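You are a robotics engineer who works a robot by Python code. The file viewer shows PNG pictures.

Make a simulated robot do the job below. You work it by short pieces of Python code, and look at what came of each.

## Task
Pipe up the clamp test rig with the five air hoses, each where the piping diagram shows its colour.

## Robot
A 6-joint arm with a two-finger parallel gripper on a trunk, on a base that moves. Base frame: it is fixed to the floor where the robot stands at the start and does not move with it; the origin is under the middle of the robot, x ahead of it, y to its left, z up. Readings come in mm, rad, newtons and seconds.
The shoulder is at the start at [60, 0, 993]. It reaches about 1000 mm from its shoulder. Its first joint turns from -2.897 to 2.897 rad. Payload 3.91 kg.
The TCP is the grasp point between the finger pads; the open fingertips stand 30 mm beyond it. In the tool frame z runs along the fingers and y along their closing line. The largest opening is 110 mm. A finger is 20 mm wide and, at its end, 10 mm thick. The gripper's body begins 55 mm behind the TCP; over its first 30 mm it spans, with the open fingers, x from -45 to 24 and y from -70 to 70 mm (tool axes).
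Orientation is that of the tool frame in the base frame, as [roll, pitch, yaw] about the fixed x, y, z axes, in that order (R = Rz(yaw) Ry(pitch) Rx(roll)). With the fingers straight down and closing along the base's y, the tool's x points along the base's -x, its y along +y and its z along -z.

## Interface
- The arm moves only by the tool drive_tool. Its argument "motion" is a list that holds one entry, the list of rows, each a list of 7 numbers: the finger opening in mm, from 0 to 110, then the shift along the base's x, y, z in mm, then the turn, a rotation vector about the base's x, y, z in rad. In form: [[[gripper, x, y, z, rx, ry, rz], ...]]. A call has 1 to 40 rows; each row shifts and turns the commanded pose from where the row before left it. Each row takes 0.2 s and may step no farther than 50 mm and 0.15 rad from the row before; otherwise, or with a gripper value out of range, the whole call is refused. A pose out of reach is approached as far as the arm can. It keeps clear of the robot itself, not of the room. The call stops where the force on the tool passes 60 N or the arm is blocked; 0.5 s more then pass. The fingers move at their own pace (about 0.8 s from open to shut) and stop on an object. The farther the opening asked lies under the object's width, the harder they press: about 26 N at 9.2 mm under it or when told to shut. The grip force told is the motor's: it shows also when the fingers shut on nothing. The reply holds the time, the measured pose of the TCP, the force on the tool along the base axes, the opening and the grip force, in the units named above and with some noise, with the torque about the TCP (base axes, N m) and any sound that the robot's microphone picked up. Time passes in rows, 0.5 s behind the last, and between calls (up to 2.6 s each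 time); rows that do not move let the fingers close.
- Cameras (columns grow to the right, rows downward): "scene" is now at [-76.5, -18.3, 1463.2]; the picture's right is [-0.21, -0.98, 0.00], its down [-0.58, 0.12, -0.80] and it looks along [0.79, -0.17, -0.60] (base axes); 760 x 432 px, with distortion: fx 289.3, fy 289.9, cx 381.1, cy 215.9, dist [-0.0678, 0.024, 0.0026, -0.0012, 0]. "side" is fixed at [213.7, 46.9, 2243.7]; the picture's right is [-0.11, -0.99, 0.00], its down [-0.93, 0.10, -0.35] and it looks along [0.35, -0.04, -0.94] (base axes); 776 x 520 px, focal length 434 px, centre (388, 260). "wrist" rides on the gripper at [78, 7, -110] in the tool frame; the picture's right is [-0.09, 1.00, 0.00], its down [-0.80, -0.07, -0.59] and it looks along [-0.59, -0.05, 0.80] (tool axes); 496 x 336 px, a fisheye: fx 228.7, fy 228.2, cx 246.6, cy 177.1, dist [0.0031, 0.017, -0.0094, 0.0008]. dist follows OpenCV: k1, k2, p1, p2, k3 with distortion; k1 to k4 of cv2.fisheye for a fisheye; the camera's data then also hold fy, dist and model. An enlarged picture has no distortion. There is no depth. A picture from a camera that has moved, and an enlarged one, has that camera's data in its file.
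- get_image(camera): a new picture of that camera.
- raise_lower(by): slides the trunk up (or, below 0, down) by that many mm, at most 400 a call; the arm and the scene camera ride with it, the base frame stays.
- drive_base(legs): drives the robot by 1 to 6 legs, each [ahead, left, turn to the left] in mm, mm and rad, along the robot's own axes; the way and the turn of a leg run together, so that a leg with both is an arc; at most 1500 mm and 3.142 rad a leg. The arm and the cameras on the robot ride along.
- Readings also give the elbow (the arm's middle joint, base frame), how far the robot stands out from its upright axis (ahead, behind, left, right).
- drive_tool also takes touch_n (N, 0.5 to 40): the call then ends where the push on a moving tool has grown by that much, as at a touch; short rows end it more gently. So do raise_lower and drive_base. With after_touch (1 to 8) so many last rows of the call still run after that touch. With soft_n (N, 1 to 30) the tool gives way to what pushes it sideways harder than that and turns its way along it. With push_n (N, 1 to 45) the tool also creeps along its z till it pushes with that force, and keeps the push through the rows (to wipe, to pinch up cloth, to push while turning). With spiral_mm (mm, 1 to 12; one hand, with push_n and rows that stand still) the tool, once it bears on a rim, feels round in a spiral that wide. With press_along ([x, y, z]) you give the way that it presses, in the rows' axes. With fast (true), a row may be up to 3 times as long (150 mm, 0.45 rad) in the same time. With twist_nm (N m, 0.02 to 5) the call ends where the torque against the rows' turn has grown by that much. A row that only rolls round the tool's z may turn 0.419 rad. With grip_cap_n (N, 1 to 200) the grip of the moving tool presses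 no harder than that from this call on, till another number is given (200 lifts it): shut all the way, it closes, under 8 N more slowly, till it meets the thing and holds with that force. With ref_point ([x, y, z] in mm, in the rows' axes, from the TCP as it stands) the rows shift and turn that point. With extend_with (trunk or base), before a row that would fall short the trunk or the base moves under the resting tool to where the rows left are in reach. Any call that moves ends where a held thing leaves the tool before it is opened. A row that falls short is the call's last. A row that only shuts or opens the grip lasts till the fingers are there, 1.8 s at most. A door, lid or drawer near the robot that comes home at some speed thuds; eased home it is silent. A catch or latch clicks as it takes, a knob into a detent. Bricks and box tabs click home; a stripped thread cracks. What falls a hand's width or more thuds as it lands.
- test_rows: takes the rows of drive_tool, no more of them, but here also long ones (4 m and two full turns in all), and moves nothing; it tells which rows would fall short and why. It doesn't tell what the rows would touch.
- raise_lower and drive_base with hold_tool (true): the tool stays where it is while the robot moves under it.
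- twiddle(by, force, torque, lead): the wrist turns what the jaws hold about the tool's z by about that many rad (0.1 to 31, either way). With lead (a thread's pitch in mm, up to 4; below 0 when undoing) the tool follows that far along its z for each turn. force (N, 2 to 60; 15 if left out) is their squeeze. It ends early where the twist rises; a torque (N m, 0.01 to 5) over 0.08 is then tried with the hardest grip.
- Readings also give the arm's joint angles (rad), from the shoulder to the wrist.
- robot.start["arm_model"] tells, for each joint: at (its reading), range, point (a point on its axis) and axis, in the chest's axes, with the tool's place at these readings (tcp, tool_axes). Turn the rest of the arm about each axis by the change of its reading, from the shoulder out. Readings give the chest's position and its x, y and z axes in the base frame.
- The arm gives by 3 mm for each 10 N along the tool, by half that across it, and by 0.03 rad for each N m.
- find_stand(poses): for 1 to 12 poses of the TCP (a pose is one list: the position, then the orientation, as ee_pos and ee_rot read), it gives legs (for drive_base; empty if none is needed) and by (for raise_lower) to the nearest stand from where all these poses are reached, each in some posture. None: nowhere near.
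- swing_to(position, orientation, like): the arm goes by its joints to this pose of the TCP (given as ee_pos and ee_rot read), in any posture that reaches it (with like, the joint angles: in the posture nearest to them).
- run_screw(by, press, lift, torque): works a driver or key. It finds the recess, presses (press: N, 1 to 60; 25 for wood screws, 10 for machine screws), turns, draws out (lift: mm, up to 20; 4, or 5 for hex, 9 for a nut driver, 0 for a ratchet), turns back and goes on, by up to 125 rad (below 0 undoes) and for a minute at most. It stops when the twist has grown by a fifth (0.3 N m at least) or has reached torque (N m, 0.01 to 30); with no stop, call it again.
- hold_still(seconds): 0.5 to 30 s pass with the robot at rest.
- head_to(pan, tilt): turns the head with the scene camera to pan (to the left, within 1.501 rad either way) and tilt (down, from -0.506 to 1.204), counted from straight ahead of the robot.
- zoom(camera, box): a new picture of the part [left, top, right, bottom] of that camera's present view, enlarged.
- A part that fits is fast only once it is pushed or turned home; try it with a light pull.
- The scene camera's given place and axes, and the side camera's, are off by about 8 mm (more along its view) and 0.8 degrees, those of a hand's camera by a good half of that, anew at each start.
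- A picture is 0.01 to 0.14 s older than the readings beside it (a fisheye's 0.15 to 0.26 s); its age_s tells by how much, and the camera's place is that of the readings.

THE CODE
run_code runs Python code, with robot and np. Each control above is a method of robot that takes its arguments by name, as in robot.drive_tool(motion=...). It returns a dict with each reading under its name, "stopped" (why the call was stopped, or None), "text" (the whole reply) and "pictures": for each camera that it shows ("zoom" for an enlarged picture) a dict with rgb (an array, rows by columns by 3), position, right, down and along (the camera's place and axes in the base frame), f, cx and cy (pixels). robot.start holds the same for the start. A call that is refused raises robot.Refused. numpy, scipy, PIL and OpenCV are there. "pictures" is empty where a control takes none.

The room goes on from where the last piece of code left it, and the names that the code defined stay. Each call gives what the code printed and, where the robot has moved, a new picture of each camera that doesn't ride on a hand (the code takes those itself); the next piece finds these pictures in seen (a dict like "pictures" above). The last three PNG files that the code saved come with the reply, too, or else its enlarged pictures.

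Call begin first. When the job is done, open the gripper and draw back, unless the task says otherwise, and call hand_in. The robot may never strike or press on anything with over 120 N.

Request:
begin()

```text
The code runs in /workdir/runs/start0.
clock: 0.0
ee_pos: [248.3, 406.5, 999.6]
ee_rot: [-3.138, 0.0, 3.141]
contact_force: [-0.7, -0.4, -0.2]
ft_torque: [0.02, 0.01, -0.01]
opening: 109.9
gripper_force: 0.0
joint angles: [-1.283, 0.442, 0.0, 1.569, 0.0, 1.131, 1.281]
elbow: [98.3, 132.6, 1403.8]
trunk travel left (down, up): [-408.0, 132.0]
robot x, y, heading: [3.2, 1.2, -0.002]
stands out: [294.0, 280.0, 478.0, 280.0]
chest position: [-0.0, 1.6, 992.8]
chest axes: [[1.0, 0.0, 0.0], [0.0, 1.0, -0.0013], [0.0, 0.0013, 1.0]]
head pan, tilt: [-0.213, 0.637]
at 0 s; pictures: scene, side
```

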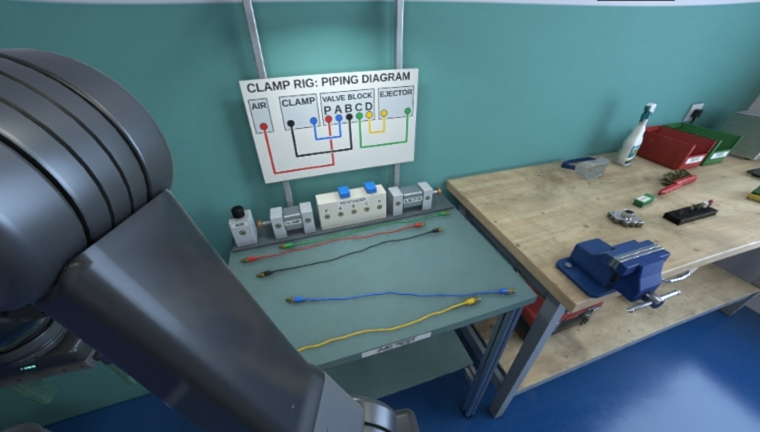

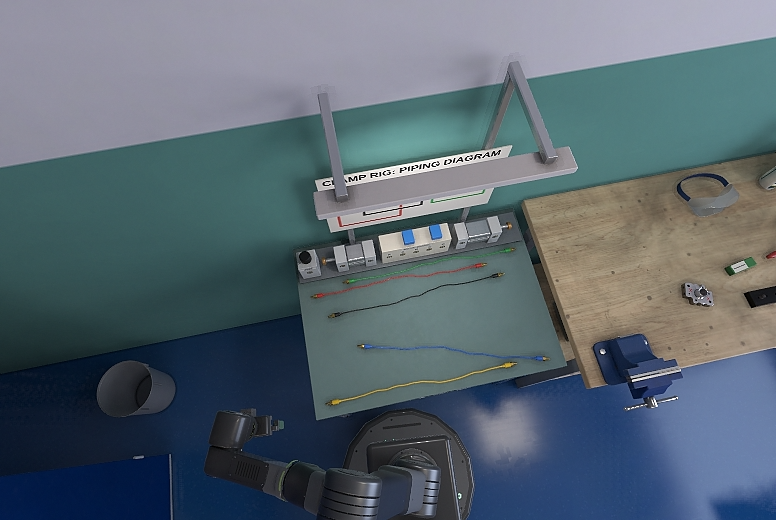

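```python
import numpy as np, cv2
from PIL import Image
print(robot.start.keys())
print(robot.start['arm_model'])
for k,v in robot.start['pictures'].items():
    print(k,{a:b for a,b in v.items() if a!='rgb'})
r=robot.zoom(camera='scene',box=[230,60,430,190])
print(r['text'])
Image.fromarray(r['pictures']['zoom']['rgb']).save('a.png')
r=robot.zoom(camera='scene',box=[220,170,460,290])
Image.fromarray(r['pictures']['zoom']['rgb']).save('b.png')
r=robot.zoom(camera='side',box=[280,200,580,430])
Image.fromarray(r['pictures']['zoom']['rgb']).save('c.png')
print({a:b for a,b in r['pictures']['zoom'].items() if a!='rgb'}, r['pictures']['zoom']['rgb'].shape)
```

```text
dict_keys(['stopped', 'text', 'clock', 'ee_pos', 'ee_rot', 'contact_force', 'ft_torque', 'opening', 'gripper_force', 'joint angles', 'elbow', 'trunk travel left (down, up)', 'robot x, y, heading', 'stands out', 'chest position', 'chest axes', 'head pan, tilt', 'pictures', 'arm_model'])
{'at': [-1.28194, 0.44104, 0.0, 1.5687, 0.00017, 1.13167, 1.28177], 'range': [[-2.86234, 2.86234], [-1.46608, 2.05949], [0.0, 0.0], [0.03491, 2.6529], [-2.86234, 2.86234], [-2.00713, 2.00713], [-3.00197, 3.00197]], 'point': [[60.0, -1.1, -179.9], [60.0, -1.3, 0.1], [75.7, 51.3, 116.8], [99.4, 130.7, 410.5], [123.1, 210.5, 316.4], [248.6, 404.5, 212.6], [248.6, 404.6, 142.6]], 'axis': [[0.0, 0.0013, -1.0], [-0.9586, 0.2848, 0.0004], [0.0, 0.0, 0.0], [-0.9586, 0.2848, 0.0004], [0.2578, 0.8683, -0.4237], [-0.9586, 0.2849, 0.0005], [0.0, 0.0016, -1.0]], 'slides': [False, False, False, False, False, False, False], 'tcp': [248.6, 404.8, 7.6], 'tool_axes': [[-1.0, -0.0001, 0.0], [-0.0001, 1.0, 0.0016], [0.0, 0.0016, -1.0]]}
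scene {'position': array([ -76.5,  -18.3, 1463.2]), 'right': array([-0.2116, -0.9773,  0.0013]), 'down': array([-0.5819,  0.125 , -0.8036]), 'along': array([ 0.7852, -0.1708, -0.5952]), 'f': 289.3, 'cx': 381.1, 'cy': 215.9, 'fy': 289.9, 'dist': array([-0.0678,  0.024 ,  0.0026, -0.0012,  0.    ]), 'model': 'radial', 'age_s': 0.03}
wrist {'position': array([ 170.5,  414.4, 1108.2]), 'right': array([ 8.86e-02,  9.96e-01, -7.00e-04]), 'down': array([ 0.8009, -0.0709,  0.5946]), 'along': array([ 0.5922, -0.0532, -0.804 ]), 'f': 228.7, 'cx': 246.6, 'cy': 177.1, 'fy': 228.2, 'dist': array([ 0.0031,  0.017 , -0.0094,  0.0008]), 'model': 'fisheye', 'age_s': 0.204}
side {'position': array([ 213.7,   46.9, 2243.7]), 'right': array([-0.1096, -0.994 ,  0.    ]), 'down': array([-0.93  ,  0.1026, -0.3528]), 'along': array([ 0.3507, -0.0387, -0.9357]), 'f': 433.5, 'cx': 388.0, 'cy': 260.0, 'age_s': 0.047}
3.20 times; it has an f, cx and cy of its own
{'position': array([ 213.7,   46.9, 2243.7]), 'right': array([-0.1096, -0.994 ,  0.    ]), 'down': array([-0.93  ,  0.1026, -0.3528]), 'along': array([ 0.3507, -0.0387, -0.9357]), 'f': 980.0, 'cx': 293.0, 'cy': 135.7, 'age_s': 0.047} (520, 776, 3)
at 0 s; pictures: a.png, b.png, c.png
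```

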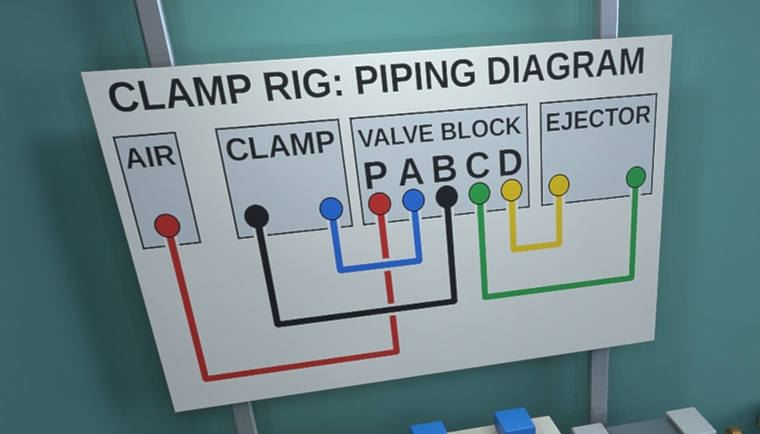

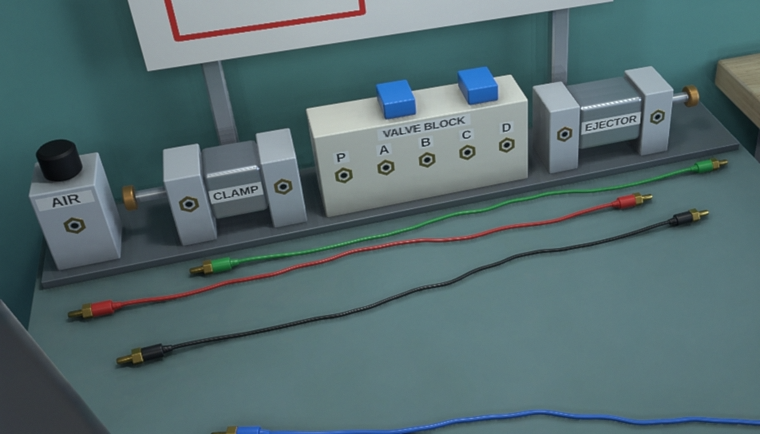

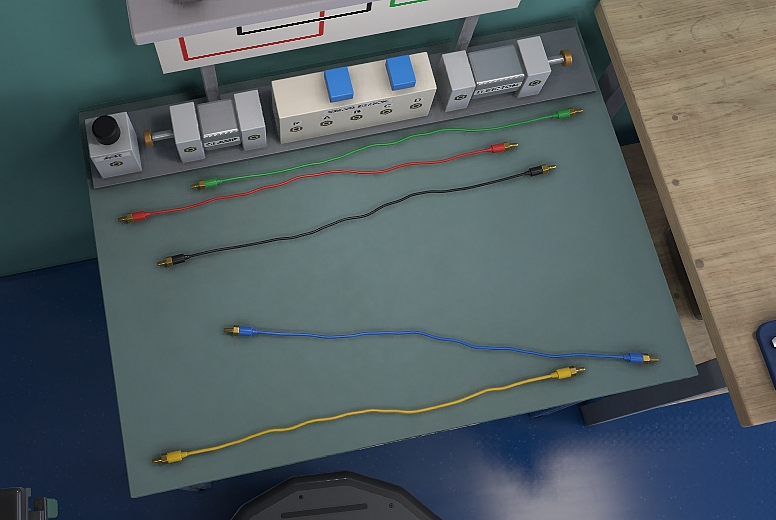

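```python
from scipy.spatial.transform import Rotation as Rot
def ray(p,u,v):
    f=p['f']; fy=p.get('fy',f)
    K=np.array([[f,0,p['cx']],[0,fy,p['cy']],[0,0,1.]])
    pt=np.array([[[u,v]]],float)
    if p.get('model')=='fisheye':
        x,y=cv2.fisheye.undistortPoints(pt,K,np.array(p['dist'],float))[0,0]
    elif p.get('model')=='radial':
        x,y=cv2.undistortPoints(pt,K,np.array(p['dist'],float))[0,0]
    else:
        x,y=(u-p['cx'])/f,(v-p['cy'])/fy
    d=np.array(p['right'])*x+np.array(p['down'])*y+np.array(p['along'])
    return np.array(p['position'],float),d/np.linalg.norm(d)
def proj(p,X):
    X=np.atleast_2d(np.array(X,float))-p['position']
    c=np.stack([X@p['right'],X@p['down'],X@p['along']],1)
    f=p['f']; fy=p.get('fy',f)
    K=np.array([[f,0,p['cx']],[0,fy,p['cy']],[0,0,1.]])
    if p.get('model')=='fisheye':
        return cv2.fisheye.projectPoints(c[None],np.zeros(3),np.zeros(3),K,np.array(p['dist'],float))[0][0]
    D=np.array(p['dist'],float) if p.get('model')=='radial' else np.zeros(5)
    return cv2.projectPoints(c,np.zeros(3),np.zeros(3),K,D)[0][:,0]
def tri(rays):
    A=np.zeros((3,3));b=np.zeros(3)
    for o,d in rays:
        M=np.eye(3)-np.outer(d,d);A+=M;b+=M@o
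    X=np.linalg.solve(A,b)
    return X,[round(float(np.linalg.norm(np.cross(X-o,d))),2) for o,d in rays]
def onz(p,u,v,z):
    o,d=ray(p,u,v); return o+d*(z-o[2])/d[2]
def save(p,n,s=1):
    im=Image.fromarray(p['rgb'] if isinstance(p,dict) else p)
    if s!=1: im=im.resize((int(im.width*s),int(im.height*s)),Image.LANCZOS)
    im.save(n)
def Z(cam,box):
    return robot.zoom(camera=cam,box=[float(b) for b in box])['pictures']['zoom']
np.set_printoptions(precision=2,suppress=True,linewidth=160)
zs=Z('scene',[220,170,460,290]); zd=Z('side',[280,200,580,430])
S={'AIR':(74,226),'CL':(188,204),'CR':(283,186),'P':(344,175),'A':(385,167),'B':(427,159),'C':(467,152),'D':(507,144),'EL':(565,134),'ER':(657,117)}
D={'AIR':(117,163),'CL':(189,149),'CR':(254,137),'P':(296,128),'A':(326,123),'B':(356,117),'C':(386,111),'D':(416,105),'EL':(461,97),'ER':(536,84)}
for k in S: print(k,tri([ray(zs,*S[k]),ray(zd,*D[k])]))
for k,a,b in [('gL',(220,265),(211,184)),('gR',(704,165),(562,114)),('rL',(102,309),(140,215)),('rR',(625,202),(498,149)),('kL',(152,352),(179,259)),('kR',(682,218),(535,171))]:
    print(k,tri([ray(zs,*a),ray(zd,*b)]))
save(Z('scene',[310,190,390,235]),'a.png')
save(Z('scene',[235,230,305,285]),'b.png')
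save(Z('side',[300,260,390,330]),'c.png')
```

```text
AIR (array([711.19, 260.89, 871.76]), [7.36, 7.36])
CL (array([722.39, 151.45, 872.43]), [5.29, 5.29])
CR (array([730.57,  53.36, 874.19]), [5.05, 5.05])
P (array([739.07, -11.38, 872.34]), [4.27, 4.27])
A (array([741.46, -56.84, 874.5 ]), [4.33, 4.33])
B (array([ 746.21, -103.61,  874.79]), [3.55, 3.55])
C (array([ 751.38, -149.97,  873.91]), [3.53, 3.53])
D (array([ 755.76, -196.79,  875.02]), [3.0, 3.0])
EL (array([ 761.33, -266.81,  875.14]), [2.73, 2.73])
ER (array([ 769.17, -382.68,  877.97]), [3.15, 3.15])
gL (array([682.45, 126.82, 817.15]), [5.93, 5.93])
gR (array([ 736.47, -433.56,  822.27]), [0.27, 0.27])
rL (array([645.17, 239.27, 813.48]), [7.68, 7.68])
rR (array([ 691.64, -321.87,  818.83]), [2.76, 2.76])
kL (array([570.39, 184.01, 817.4 ]), [6.66, 6.66])
kR (array([ 649.59, -373.32,  819.56]), [0.93, 0.93])
at 0 s; pictures: a.png, b.png, c.png
```

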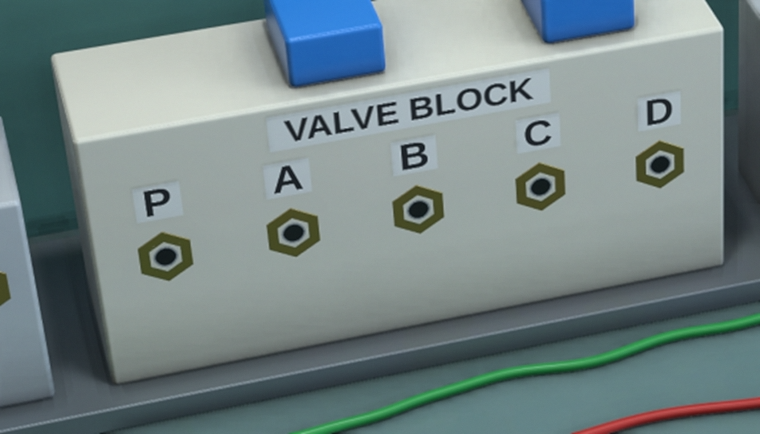

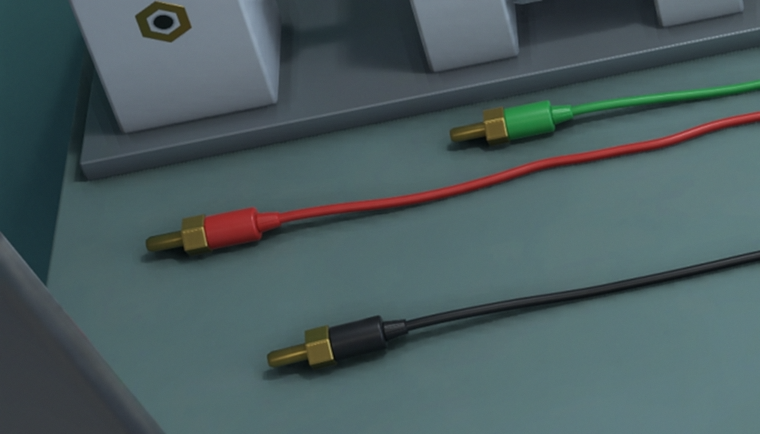

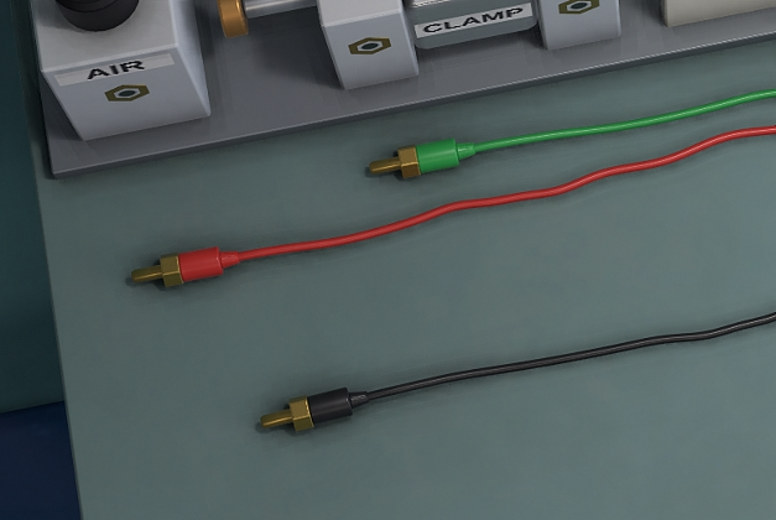

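```python
sc=robot.start['pictures']['scene']; sd=robot.start['pictures']['side']
for k,a,b in [('boardTL',(239,82),(314,180)),('boardTR',(418,68),(513,145)),('boardBL',(265,183),(331,233)),('boardBR',(414,160),(489,204)),('bL',(298,299),(368,346)),('bR',(505,291),(539,358)),('yR',(470,301),(508,365)),('tableFR',(537,297),(571,365))]:
    print(k,tri([ray(sc,*a),ray(sd,*b)]))
print('yL',onz(zd,175,456,817),'tableFL',onz(sd,316,419,810),'FR',onz(sd,571,365,810),'BL',onz(sd,295,250,810))
r=robot.get_image(camera='wrist'); print(r['text'])
save(r['pictures']['wrist'],'a.png',2)
save(Z('side',[190,390,330,490]),'b.png')
```

```text
boardTL (array([ 796.09,  172.75, 1304.68]), [5.13, 5.13])
boardTR (array([ 840.46, -337.86, 1312.06]), [5.15, 5.15])
boardBL (array([ 787.78,  169.63, 1000.49]), [6.43, 6.43])
boardBR (array([ 833.61, -342.65, 1005.97]), [4.67, 4.67])
bL (array([455.42,  91.77, 816.15]), [5.98, 5.98])
bR (array([ 355.11, -463.21,  821.66]), [3.84, 3.84])
yR (array([ 346.28, -356.33,  819.51]), [0.17, 0.17])
tableFR (array([ 326.98, -563.58,  800.28]), [2.5, 2.5])
yL [295.06 202.36 817.  ] tableFL [251.12 267.69 810.  ] FR [ 324.86 -561.68  810.  ] BL [825.27 313.03 810.  ]
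taken
at 0 s; pictures: a.png, b.png
```

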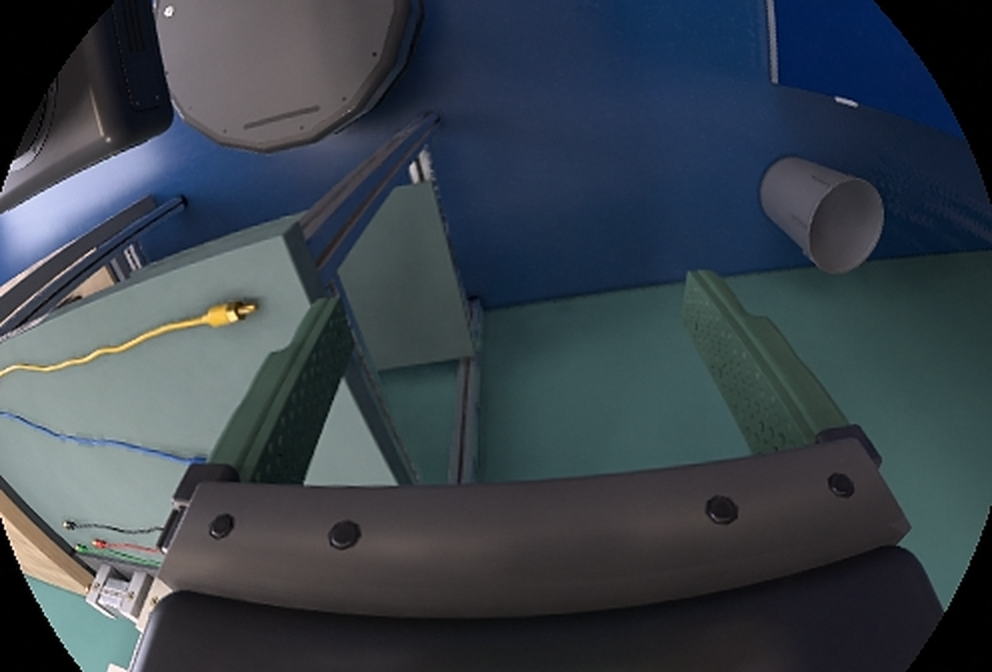

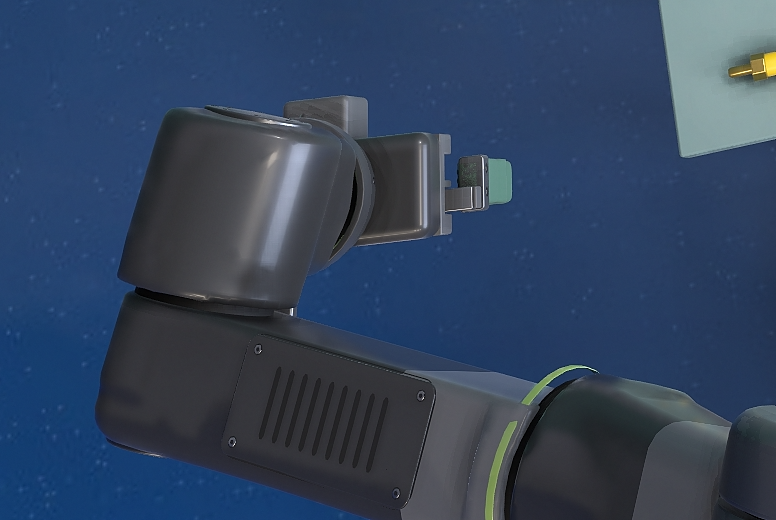

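```python
import time
ST={'r':robot.start,'g':110.}
def upd(r):
    if 'ee_pos' in r: ST['r']=r
    return r
def pos(r=None): return np.array((r or ST['r'])['ee_pos'],float)
def rot(r=None): return Rot.from_euler('xyz',(r or ST['r'])['ee_rot'])
R0=Rot.from_matrix(np.diag([-1.,1,-1]))
def Rd(yaw,lean=0.):
    # yaw: heading of tool -x ; lean>0 : fingers point forward (hand leans back)
    return Rot.from_euler('z',yaw)*Rot.from_euler('y',-lean)*R0
def brief(r):
    print('t',r['clock'],'pos',r['ee_pos'],'rot',r['ee_rot'],'F',r['contact_force'],'T',r['ft_torque'],'op',r['opening'],'gf',r['gripper_force'],'stop',r['stopped'])
    known=('clock','ee_pos','ee_rot','contact_force','ft_torque','opening','gripper_force','joint angles','elbow','trunk travel','robot x','stands out','chest','head pan')
    for l in r['text'].split('\n'):
        if not l.startswith(known): print('   >',l)
def rows_to(p0,Ra,p1,Rb,g,step=40,astep=0.13,n=None):
    dp=np.array(p1,float)-p0; dr=(Rb*Ra.inv()).as_rotvec()
    if n is None: n=int(max(1,np.ceil(np.linalg.norm(dp)/step),np.ceil(np.linalg.norm(dr)/astep)))
    return [[float(g),*map(float,dp/n),*map(float,dr/n)] for _ in range(n)]
def drive(rows,quiet=False,**kw):
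    r=upd(robot.drive_tool(motion=[rows],**kw)); ST['g']=rows[-1][0]
    if not quiet or r['stopped']: brief(r)
    return r
def goto(p=None,R=None,g=None,step=40,astep=0.13,quiet=False,**kw):
    p=pos() if p is None else p; R=rot() if R is None else R; g=ST['g'] if g is None else g
    rows=rows_to(pos(),rot(),p,R,g,step,astep)
    while rows:
        r=drive(rows[:40],quiet,**kw); rows=rows[40:]
        if r['stopped']: break
    return r
r=goto([330,150,1050],Rd(0.09))
print(r['text']); print(r['pictures'].keys())
r=goto([520,0,1000],Rd(0.09))
r=robot.get_image(camera='wrist'); print(r.keys())
save(r['pictures']['wrist'],'a.png',2)
```

```text
t 1.9 pos [329.2, 152.0, 1051.3] rot [3.137, 0.003, -3.052] F [0.5, -0.2, -0.3] T [0.01, 0.02, -0.04] op 109.9 gf 0.1 stop None
   > joints allow a turn about the tool's z of: [2.269, -3.491]
clock: 1.9
ee_pos: [329.2, 152.0, 1051.3]
ee_rot: [3.137, 0.003, -3.052]
contact_force: [0.5, -0.2, -0.3]
ft_torque: [0.01, 0.02, -0.04]
opening: 109.9
gripper_force: 0.1
joint angles: [-0.724, 0.066, 0.0, 1.85, 0.003, 1.22, 0.632]
elbow: [41.8, -13.7, 1425.5]
joints allow a turn about the tool's z of: [2.269, -3.491]
trunk travel left (down, up): [-408.0, 132.0]
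robot x, y, heading: [3.2, 1.2, -0.002]
stands out: [378.0, 280.0, 280.0, 280.0]
chest position: [-0.5, 0.7, 993.2]
chest axes: [[1.0, 0.0001, 0.0], [-0.0001, 1.0, -0.0003], [0.0, 0.0003, 1.0]]
head pan, tilt: [-0.213, 0.637]
dict_keys([])
t 4.4 pos [520.0, -2.9, 998.2] rot [3.14, 0.002, -3.051] F [-1.0, -0.2, 0.0] T [-0.04, 0.04, -0.01] op 109.9 gf 0.0 stop None
   > joints allow a turn about the tool's z of: [2.967, -2.967]
dict_keys(['stopped', 'text', 'taken', 'pictures'])
at 4 s; pictures: scene, side, a.png
```

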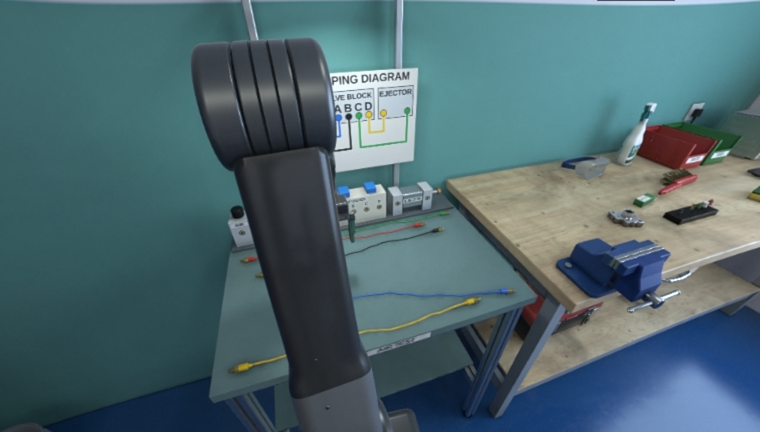

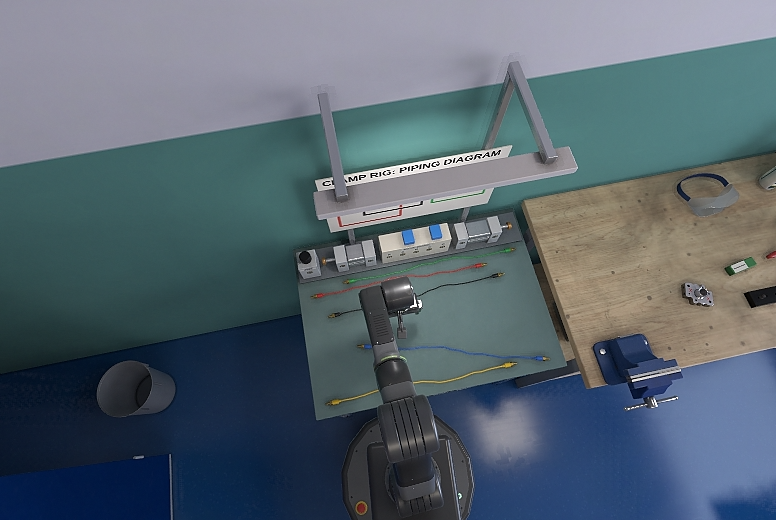

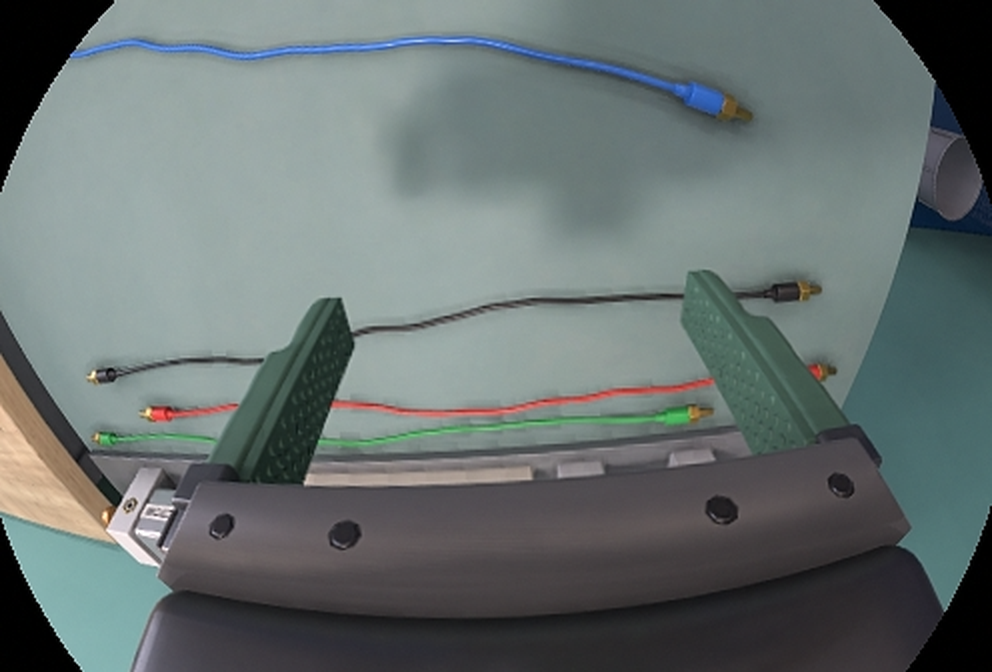

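```python
ST['cp']=np.array([520.8,-2,998.7]); ST['cR']=Rd(0.09)
def drive(rows,quiet=False,**kw):
    r=upd(robot.drive_tool(motion=[rows],**kw)); ST['g']=rows[-1][0]
    for w in rows:
        ST['cp']=ST['cp']+np.array(w[1:4]); ST['cR']=Rot.from_rotvec(w[4:7])*ST['cR']
    dev=np.linalg.norm(ST['cp']-pos()); adev=(ST['cR']*rot().inv()).magnitude()
    if r['stopped'] or dev>6 or adev>0.04 or any(k in kw for k in('push_n','soft_n','spiral_mm')):
        if not r['stopped']: print('  resync dev',round(dev,1),round(adev,3))
        ST['cp']=pos(); ST['cR']=rot()
    if not quiet or r['stopped']: brief(r)
    return r
def brief(r):
    print('t',r['clock'],'pos',r['ee_pos'],'rot',r['ee_rot'],'F',r['contact_force'],'T',r['ft_torque'],'op',r['opening'],'gf',r['gripper_force'],'stop',r['stopped'])
    known=('clock','ee_pos','ee_rot','contact_force','ft_torque','opening','gripper_force','joint','elbow','trunk travel','robot x','stands out','chest','head pan')
    for l in r['text'].split('\n'):
        if not l.startswith(known): print('   >',l)
def goto(p=None,R=None,g=None,step=40,astep=0.13,quiet=False,hold=0,**kw):
    p=ST['cp'] if p is None else p; R=ST['cR'] if R is None else R; g=ST['g'] if g is None else g
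    rows=rows_to(ST['cp'],ST['cR'],p,R,g,step,astep)+[[float(g),0,0,0,0,0,0]]*hold
    while rows:
        r=drive(rows[:40],quiet,**kw); rows=rows[40:]
        if r['stopped']: break
    return r
def W(): return robot.get_image(camera='wrist')['pictures']['wrist']
def zoom_at(X,half=20,cam='wrist',p=None,asp=None):
    p=p or robot.get_image(camera=cam)['pictures'][cam]
    u,v=proj(p,X)[0]; h,w=p['rgb'].shape[:2]; hv=half*h/w
    return Z(cam,[max(0,u-half),max(0,v-hv),min(w,u+half),min(h,v+hv)])
PORT={k:tri([ray(zs,*S[k]),ray(zd,*D[k])])[0] for k in S}
r=goto([620,-100,920],Rd(0.09,0.5),hold=2)
w=W(); save(w,'a.png',2)
print({a:b for a,b in w.items() if a!='rgb'})
for k in PORT: print(k,proj(w,PORT[k]))
z=zoom_at(PORT['B'],40,p=w); save(z,'b.png',2); print({a:b for a,b in z.items() if a!='rgb'})
```

```text
t 6.1 pos [621.2, -98.9, 921.0] rot [-3.139, 0.495, -3.052] F [0.0, -0.7, -0.3] T [0.0, 0.02, 0.0] op 109.9 gf 0.0 stop None
   > mean force: [0.65, -0.3, -0.58]
{'position': array([ 499.7, -102.6,  979.1]), 'right': array([-0.01,  1.  ,  0.04]), 'down': array([ 0.43, -0.03,  0.9 ]), 'along': array([ 0.9 ,  0.03, -0.43]), 'f': 228.7, 'cx': 246.6, 'cy': 177.1, 'fy': 228.2, 'dist': array([ 0.  ,  0.02, -0.01,  0.  ]), 'model': 'fisheye', 'age_s': 0.196}
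AIR [[469.81 165.72]]
CL [[424.47 170.39]]
CR [[367.02 176.17]]
P [[317.4  179.49]]
A [[280.21 183.34]]
B [[240.09 186.53]]
C [[201.64 188.68]]
D [[165.87 191.73]]
EL [[119.98 194.13]]
ER [[ 63.33 197.91]]
{'position': array([ 499.7, -102.6,  979.1]), 'right': array([-0.01,  1.  ,  0.04]), 'down': array([ 0.43, -0.03,  0.9 ]), 'along': array([ 0.9 ,  0.03, -0.43]), 'f': 1392.1, 'cx': 289.0, 'cy': 188.7, 'age_s': 0.196}
at 6 s; pictures: scene, side, a.png, b.png
```

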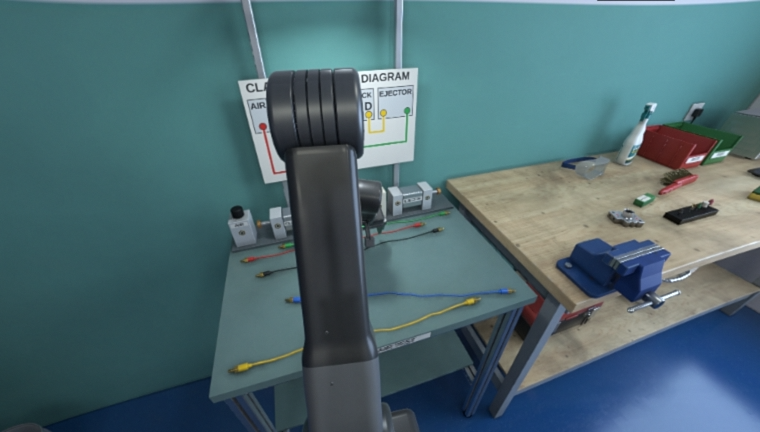

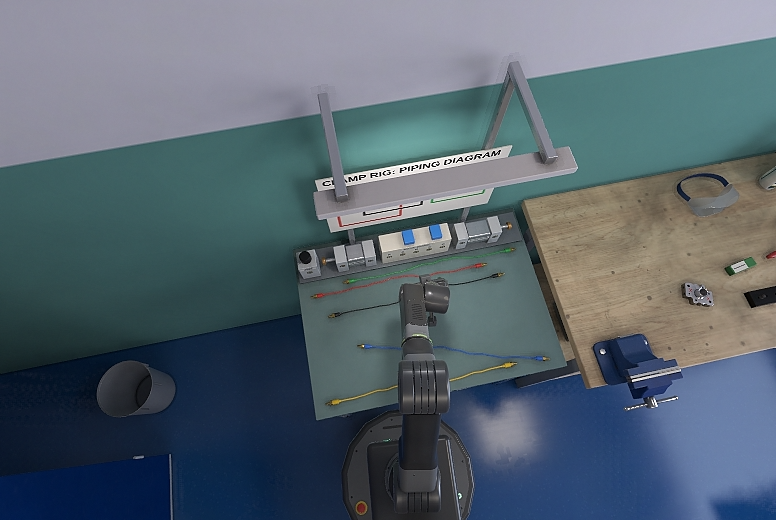

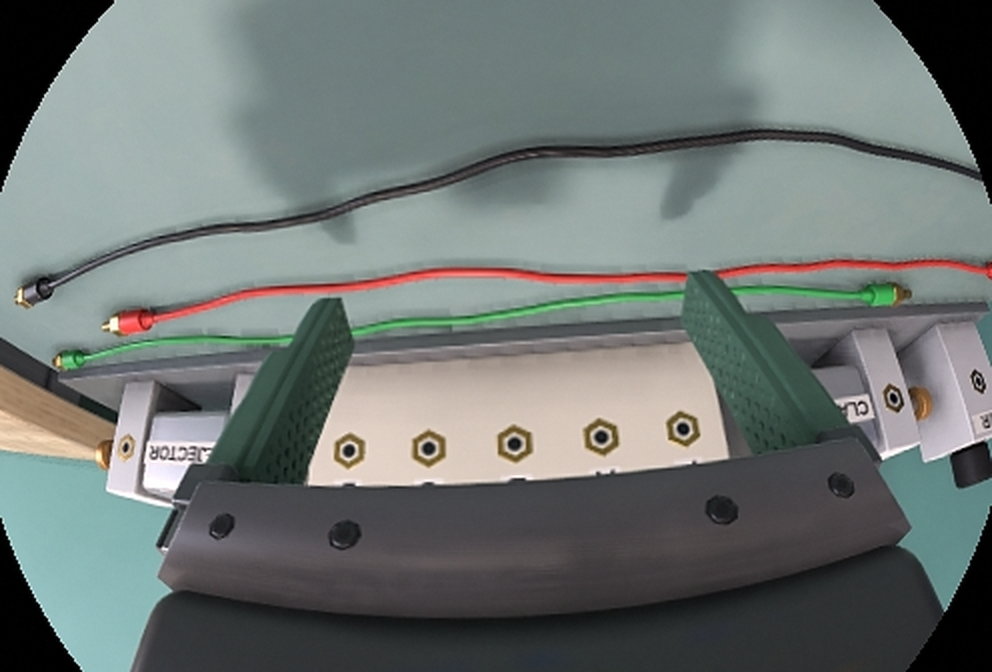

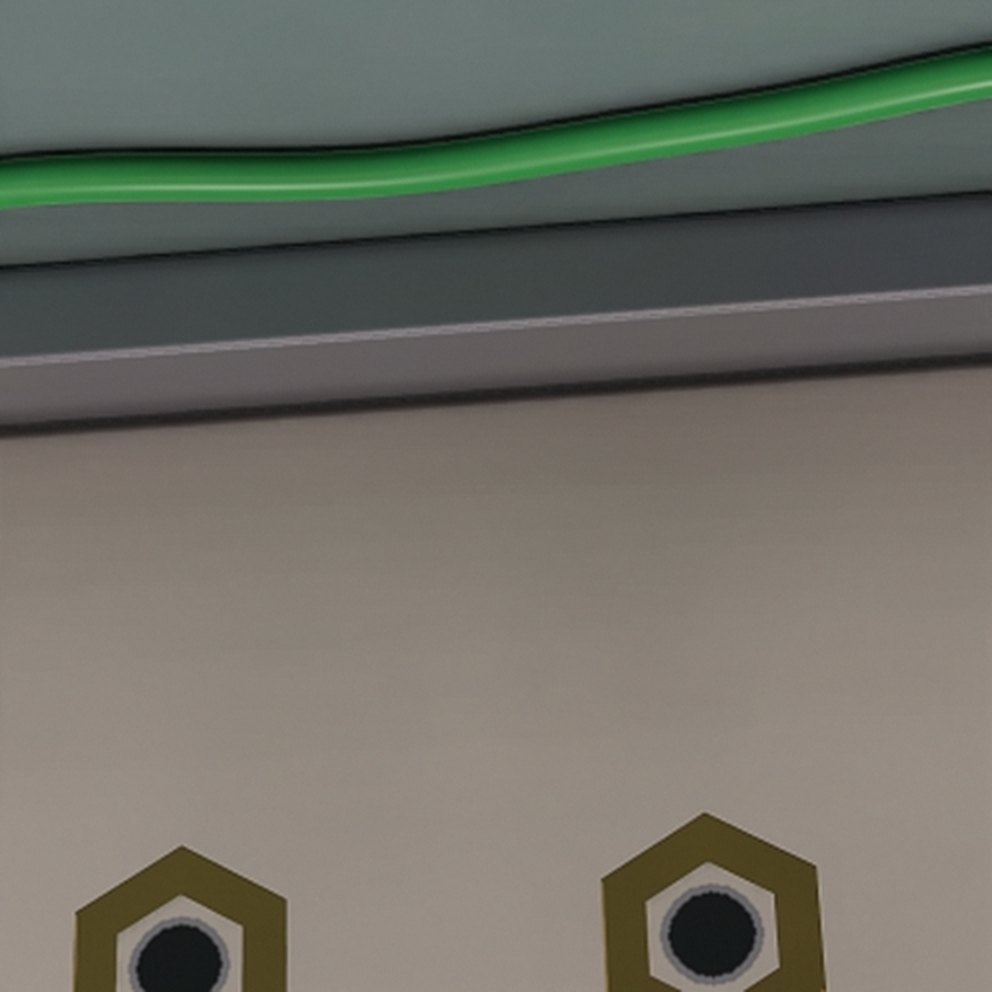

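```python
VIEWS=[]
def snap():
    r=upd(robot.hold_still(seconds=0.5)); w=W(); w=dict(w); w['tp']=pos(); w['tR']=rot(); return w
w1=snap()
goto([600,-100,1000],Rd(0.09,0.25),quiet=True); w2=snap()
goto([600,0,960],Rd(-0.3,0.6),quiet=True); w3=snap()
save(w2,'a.png',2); save(w3,'b.png',2)
```

```text
at 10 s; pictures: scene, side, a.png, b.png
```

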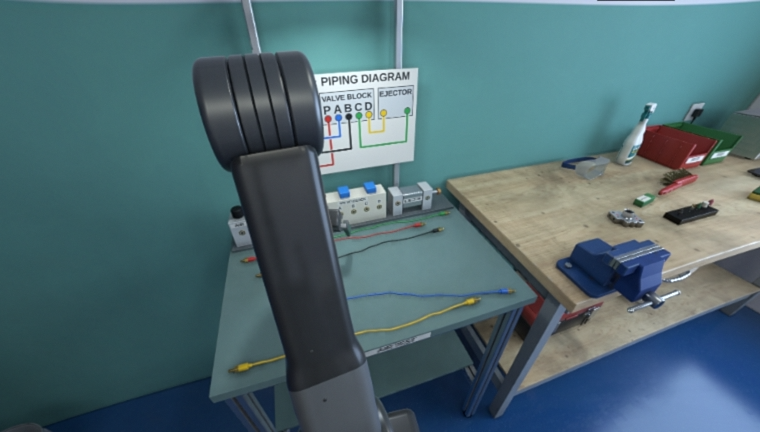

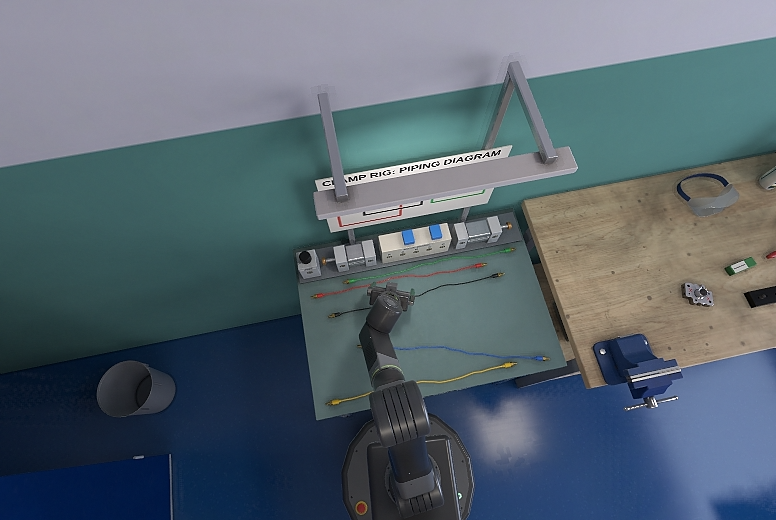

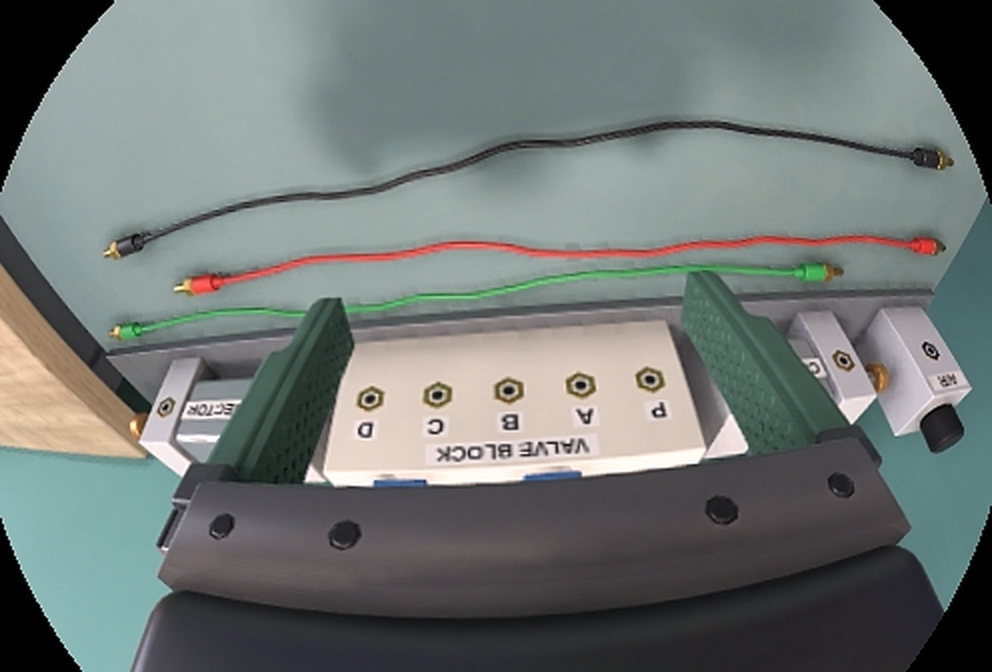

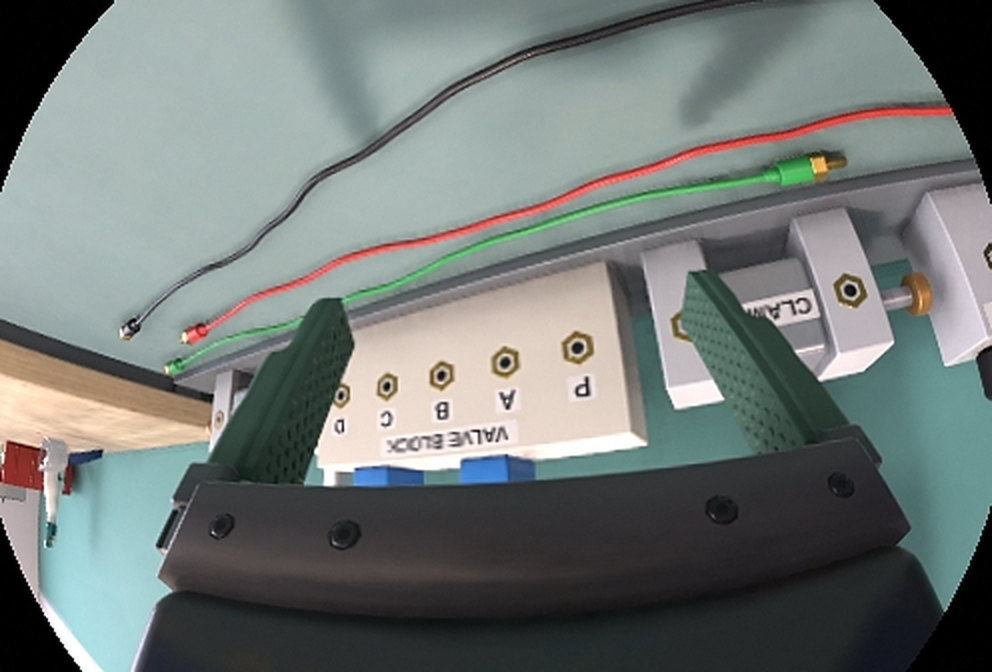

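```python
def r2(w,u,v): return ray(w,u/2-0.25,v/2-0.25)
o1={'D':(349,450),'C':(428,448),'B':(514,443),'A':(601,437),'P':(683,429),'CL':(893,398),'AIR':(978,382),'ER':(127,447),'gL':(885,295),'rR':(133,321)}
o2={'D':(370,398),'C':(437,395),'B':(508,390),'A':(580,385),'P':(650,380),'CL':(843,360),'AIR':(931,350),'ER':(166,406),'gL':(816,272),'rR':(205,283)}
o3={'D':(341,395),'C':(387,386),'B':(441,375),'A':(505,362),'P':(577,348),'CL':(850,290),'gL':(796,171),'rR':(196,331)}
for k in o1:
    print(k,tri([r2(w,*o[k]) for w,o in ((w1,o1),(w2,o2),(w3,o3)) if k in o]), PORT.get(k))
```

```text
D (array([ 746.12, -179.13,  919.21]), [0.54, 1.48, 1.53]) [ 755.76 -196.79  875.02]
C (array([ 742.53, -133.33,  919.22]), [0.4, 1.55, 1.69]) [ 751.38 -149.97  873.91]
B (array([737.51, -87.09, 919.28]), [0.2, 1.5, 1.67]) [ 746.21 -103.61  874.79]
A (array([733.1 , -40.77, 919.48]), [0.55, 1.47, 1.83]) [741.46 -56.84 874.5 ]
P (array([728.19,   5.37, 920.08]), [0.65, 1.75, 1.84]) [739.07 -11.38 872.34]
CL (array([712.75, 166.06, 919.6 ]), [1.11, 1.52, 1.54]) [722.39 151.45 872.43]
AIR (array([703.01, 278.86, 920.32]), [0.95, 0.95]) [711.19 260.89 871.76]
ER (array([ 763.04, -363.63,  920.05]), [0.89, 0.89]) [ 769.17 -382.68  877.97]
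gL (array([672.08, 142.4 , 866.8 ]), [1.69, 2.78, 1.94]) None
rR (array([ 684.86, -305.9 ,  861.85]), [1.69, 2.41, 1.89]) None
at 10 s; pictures: none, as the robot has not moved
```

```python
for k in o1:
    if k in PORT: PORT[k]=tri([r2(w,*o[k]) for w,o in ((w1,o1),(w2,o2),(w3,o3)) if k in o])[0]
PORT['CR']=np.array([722,69.,919.5]); PORT['EL']=np.array([752.5,-249,919.5])
def find_hole(w,X,half=13,dbg=None):
    u,v=proj(w,X)[0]
    if not(half<u<496-half and half<v<336-half): return None
    z=Z('wrist',[u-half,v-half,u+half,v+half])
    g=cv2.GaussianBlur(z['rgb'],(0,0),2).astype(float)
    c=proj(z,X)[0]; dist=(X-z['position'])@z['along']; s=z['f']/dist
    gray=g.max(2)
    best=None
    for th in (50,65,80):
        m=(gray<th).astype(np.uint8)
        cs,_=cv2.findContours(m,cv2.RETR_LIST,cv2.CHAIN_APPROX_NONE)
        for ct in cs:
            if len(ct)<40: continue
            e=cv2.fitEllipse(ct); A=cv2.contourArea(ct); Ae=np.pi*e[1][0]*e[1][1]/4
            dia=max(e[1])/s
            if not(0.97<A/Ae<1.03 and 5<dia<14): continue
            pts=ct[:,0].astype(float)-e[0]; a=np.radians(e[2]); q=pts@np.array([[np.cos(a),-np.sin(a)],[np.sin(a),np.cos(a)]])
            res=np.std(np.hypot(q[:,0]/e[1][0]*2,q[:,1]/e[1][1]*2))
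            d=np.hypot(*(np.array(e[0])-c))/s
            if res<0.03 and d<9 and (best is None or res<best[0]): best=(res,e,dia)
    if dbg is not None:
        im=z['rgb'].copy()
        if best: cv2.ellipse(im,best[1],(255,0,0),2)
        dbg.append(cv2.resize(im,(160,160)))
    if best is None: return None
    return z,best[1][0],best[2]
OBS=[]
def tile(ims,n=8):
    ims=list(ims)
    while len(ims)%n: ims.append(np.zeros_like(ims[0]))
    return np.vstack([np.hstack(ims[i:i+n]) for i in range(0,len(ims),n)])
def survey(dbg,maxang=0.85):
    w=snap(); got=[]
    for k,X in PORT.items():
        d=X-w['position']; 
        if np.arccos(d@w['along']/np.linalg.norm(d))>maxang: continue
        h=find_hole(w,X,dbg=dbg)
        if h:
            z,c,dia=h
            OBS.append(dict(k=k,xy=((c[0]-z['cx'])/z['f'],(c[1]-z['cy'])/z['f']),cp=np.array(z['position']),cR=np.stack([z['right'],z['down'],z['along']],1),tp=w['tp'],tR=w['tR'],view=len(VIEWS),dia=dia)); got.append((k,round(dia,1)))
    VIEWS.append(w); print(w['tp'],got)
dbg=[]; t=time.time(); survey(dbg); print(time.time()-t)
save(tile(dbg),'a.png')
P=[];Rr=[]
for i in range(6):
    r=robot.hold_still(seconds=0.5); w=W(); print(r['ee_pos'],r['ee_rot'],w['position'],np.round(w['along'],4).tolist())
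```

```text
[601.5   1.1 960.9] [('CL', np.float64(9.9)), ('P', np.float64(7.5)), ('A', np.float64(6.7)), ('B', np.float64(7.2)), ('C', np.float64(7.0)), ('D', np.float64(7.1)), ('ER', np.float64(7.4))]
14.329721450805664
[601.5, 1.1, 960.9] [-3.14, 0.596, 2.845] [ 480.7   44.1 1006.9] [0.8846, -0.3262, -0.3334]
[601.5, 1.1, 960.8] [-3.14, 0.596, 2.845] [ 480.7   44.1 1006.9] [0.8846, -0.3262, -0.3334]
[601.5, 1.1, 960.8] [-3.14, 0.596, 2.845] [ 480.7   44.1 1006.9] [0.8846, -0.3262, -0.3334]
[601.5, 1.1, 960.9] [-3.14, 0.596, 2.845] [ 480.7   44.1 1006.9] [0.8846, -0.3262, -0.3334]
[601.5, 1.1, 960.9] [-3.14, 0.596, 2.845] [ 480.7   44.1 1006.9] [0.8846, -0.3262, -0.3334]
[601.5, 1.1, 960.9] [-3.14, 0.596, 2.845] [ 480.7   44.1 1006.9] [0.8846, -0.3262, -0.3334]
at 14 s; pictures: scene, side, a.png
```

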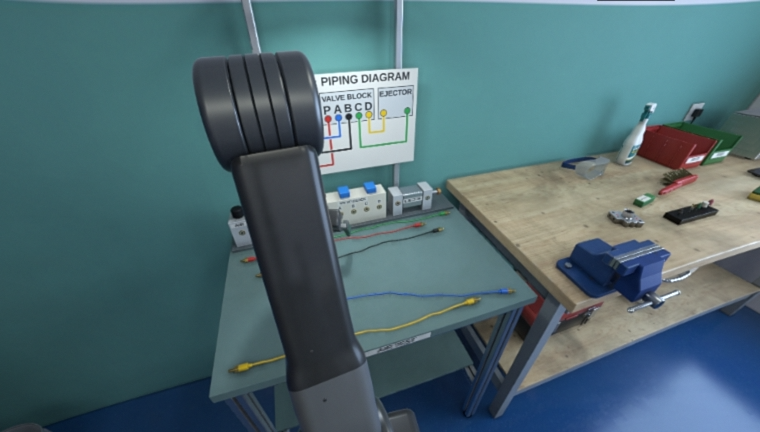

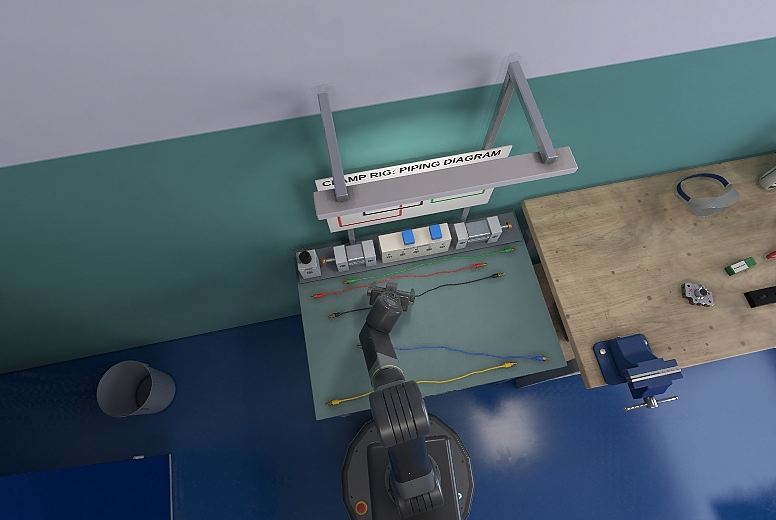

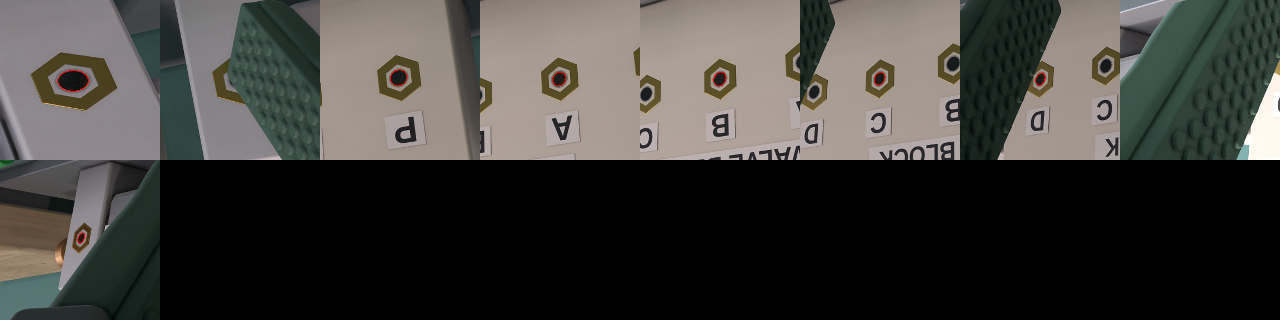

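```python
YAW=0.092
nrm=np.array([np.cos(YAW),np.sin(YAW),0]); lat=np.array([-np.sin(YAW),np.cos(YAW),0]); up=np.array([0,0,1.])
def view_pose(X,yaw,lean,back,dz):
    return X-back*np.array([np.cos(yaw),np.sin(yaw),0])+up*dz, Rd(yaw,lean)
dbg=[]
for k,yaw,lean,back,dz in [('CL',YAW,0.0,55,40),('AIR',YAW,0.0,55,40),('AIR',YAW+0.5,0.4,90,50),('CL',YAW-0.4,0.6,100,40),('CR',YAW,0.0,55,40),('CR',YAW+0.5,0.5,100,50),('A',YAW,0,55,40)]:
    p,R=view_pose(PORT[k],yaw,lean,back,dz)
    goto(p,R,quiet=True); survey(dbg,0.62)
save(tile(dbg),'a.png'); save(VIEWS[-1],'b.png',2)
```

```text
[659.1 161.2 960.1] [('CL', np.float64(7.5))]
[648.8 272.6 960.2] []
[629.9 229.  969.6] []
[616.9 197.5 959.7] [('CL', np.float64(7.3)), ('CR', np.float64(7.2)), ('B', np.float64(7.2))]
[669.6  65.  959.6] [('CL', np.float64(8.9)), ('CR', np.float64(7.4)), ('P', np.float64(7.8))]
[639.3  13.6 969.7] [('CL', np.float64(7.7)), ('CR', np.float64(7.7)), ('P', np.float64(8.1))]
[679.3 -46.4 959.9] [('P', np.float64(8.2)), ('A', np.float64(7.5)), ('B', np.float64(7.7))]
at 31 s; pictures: scene, side, a.png, b.png
```

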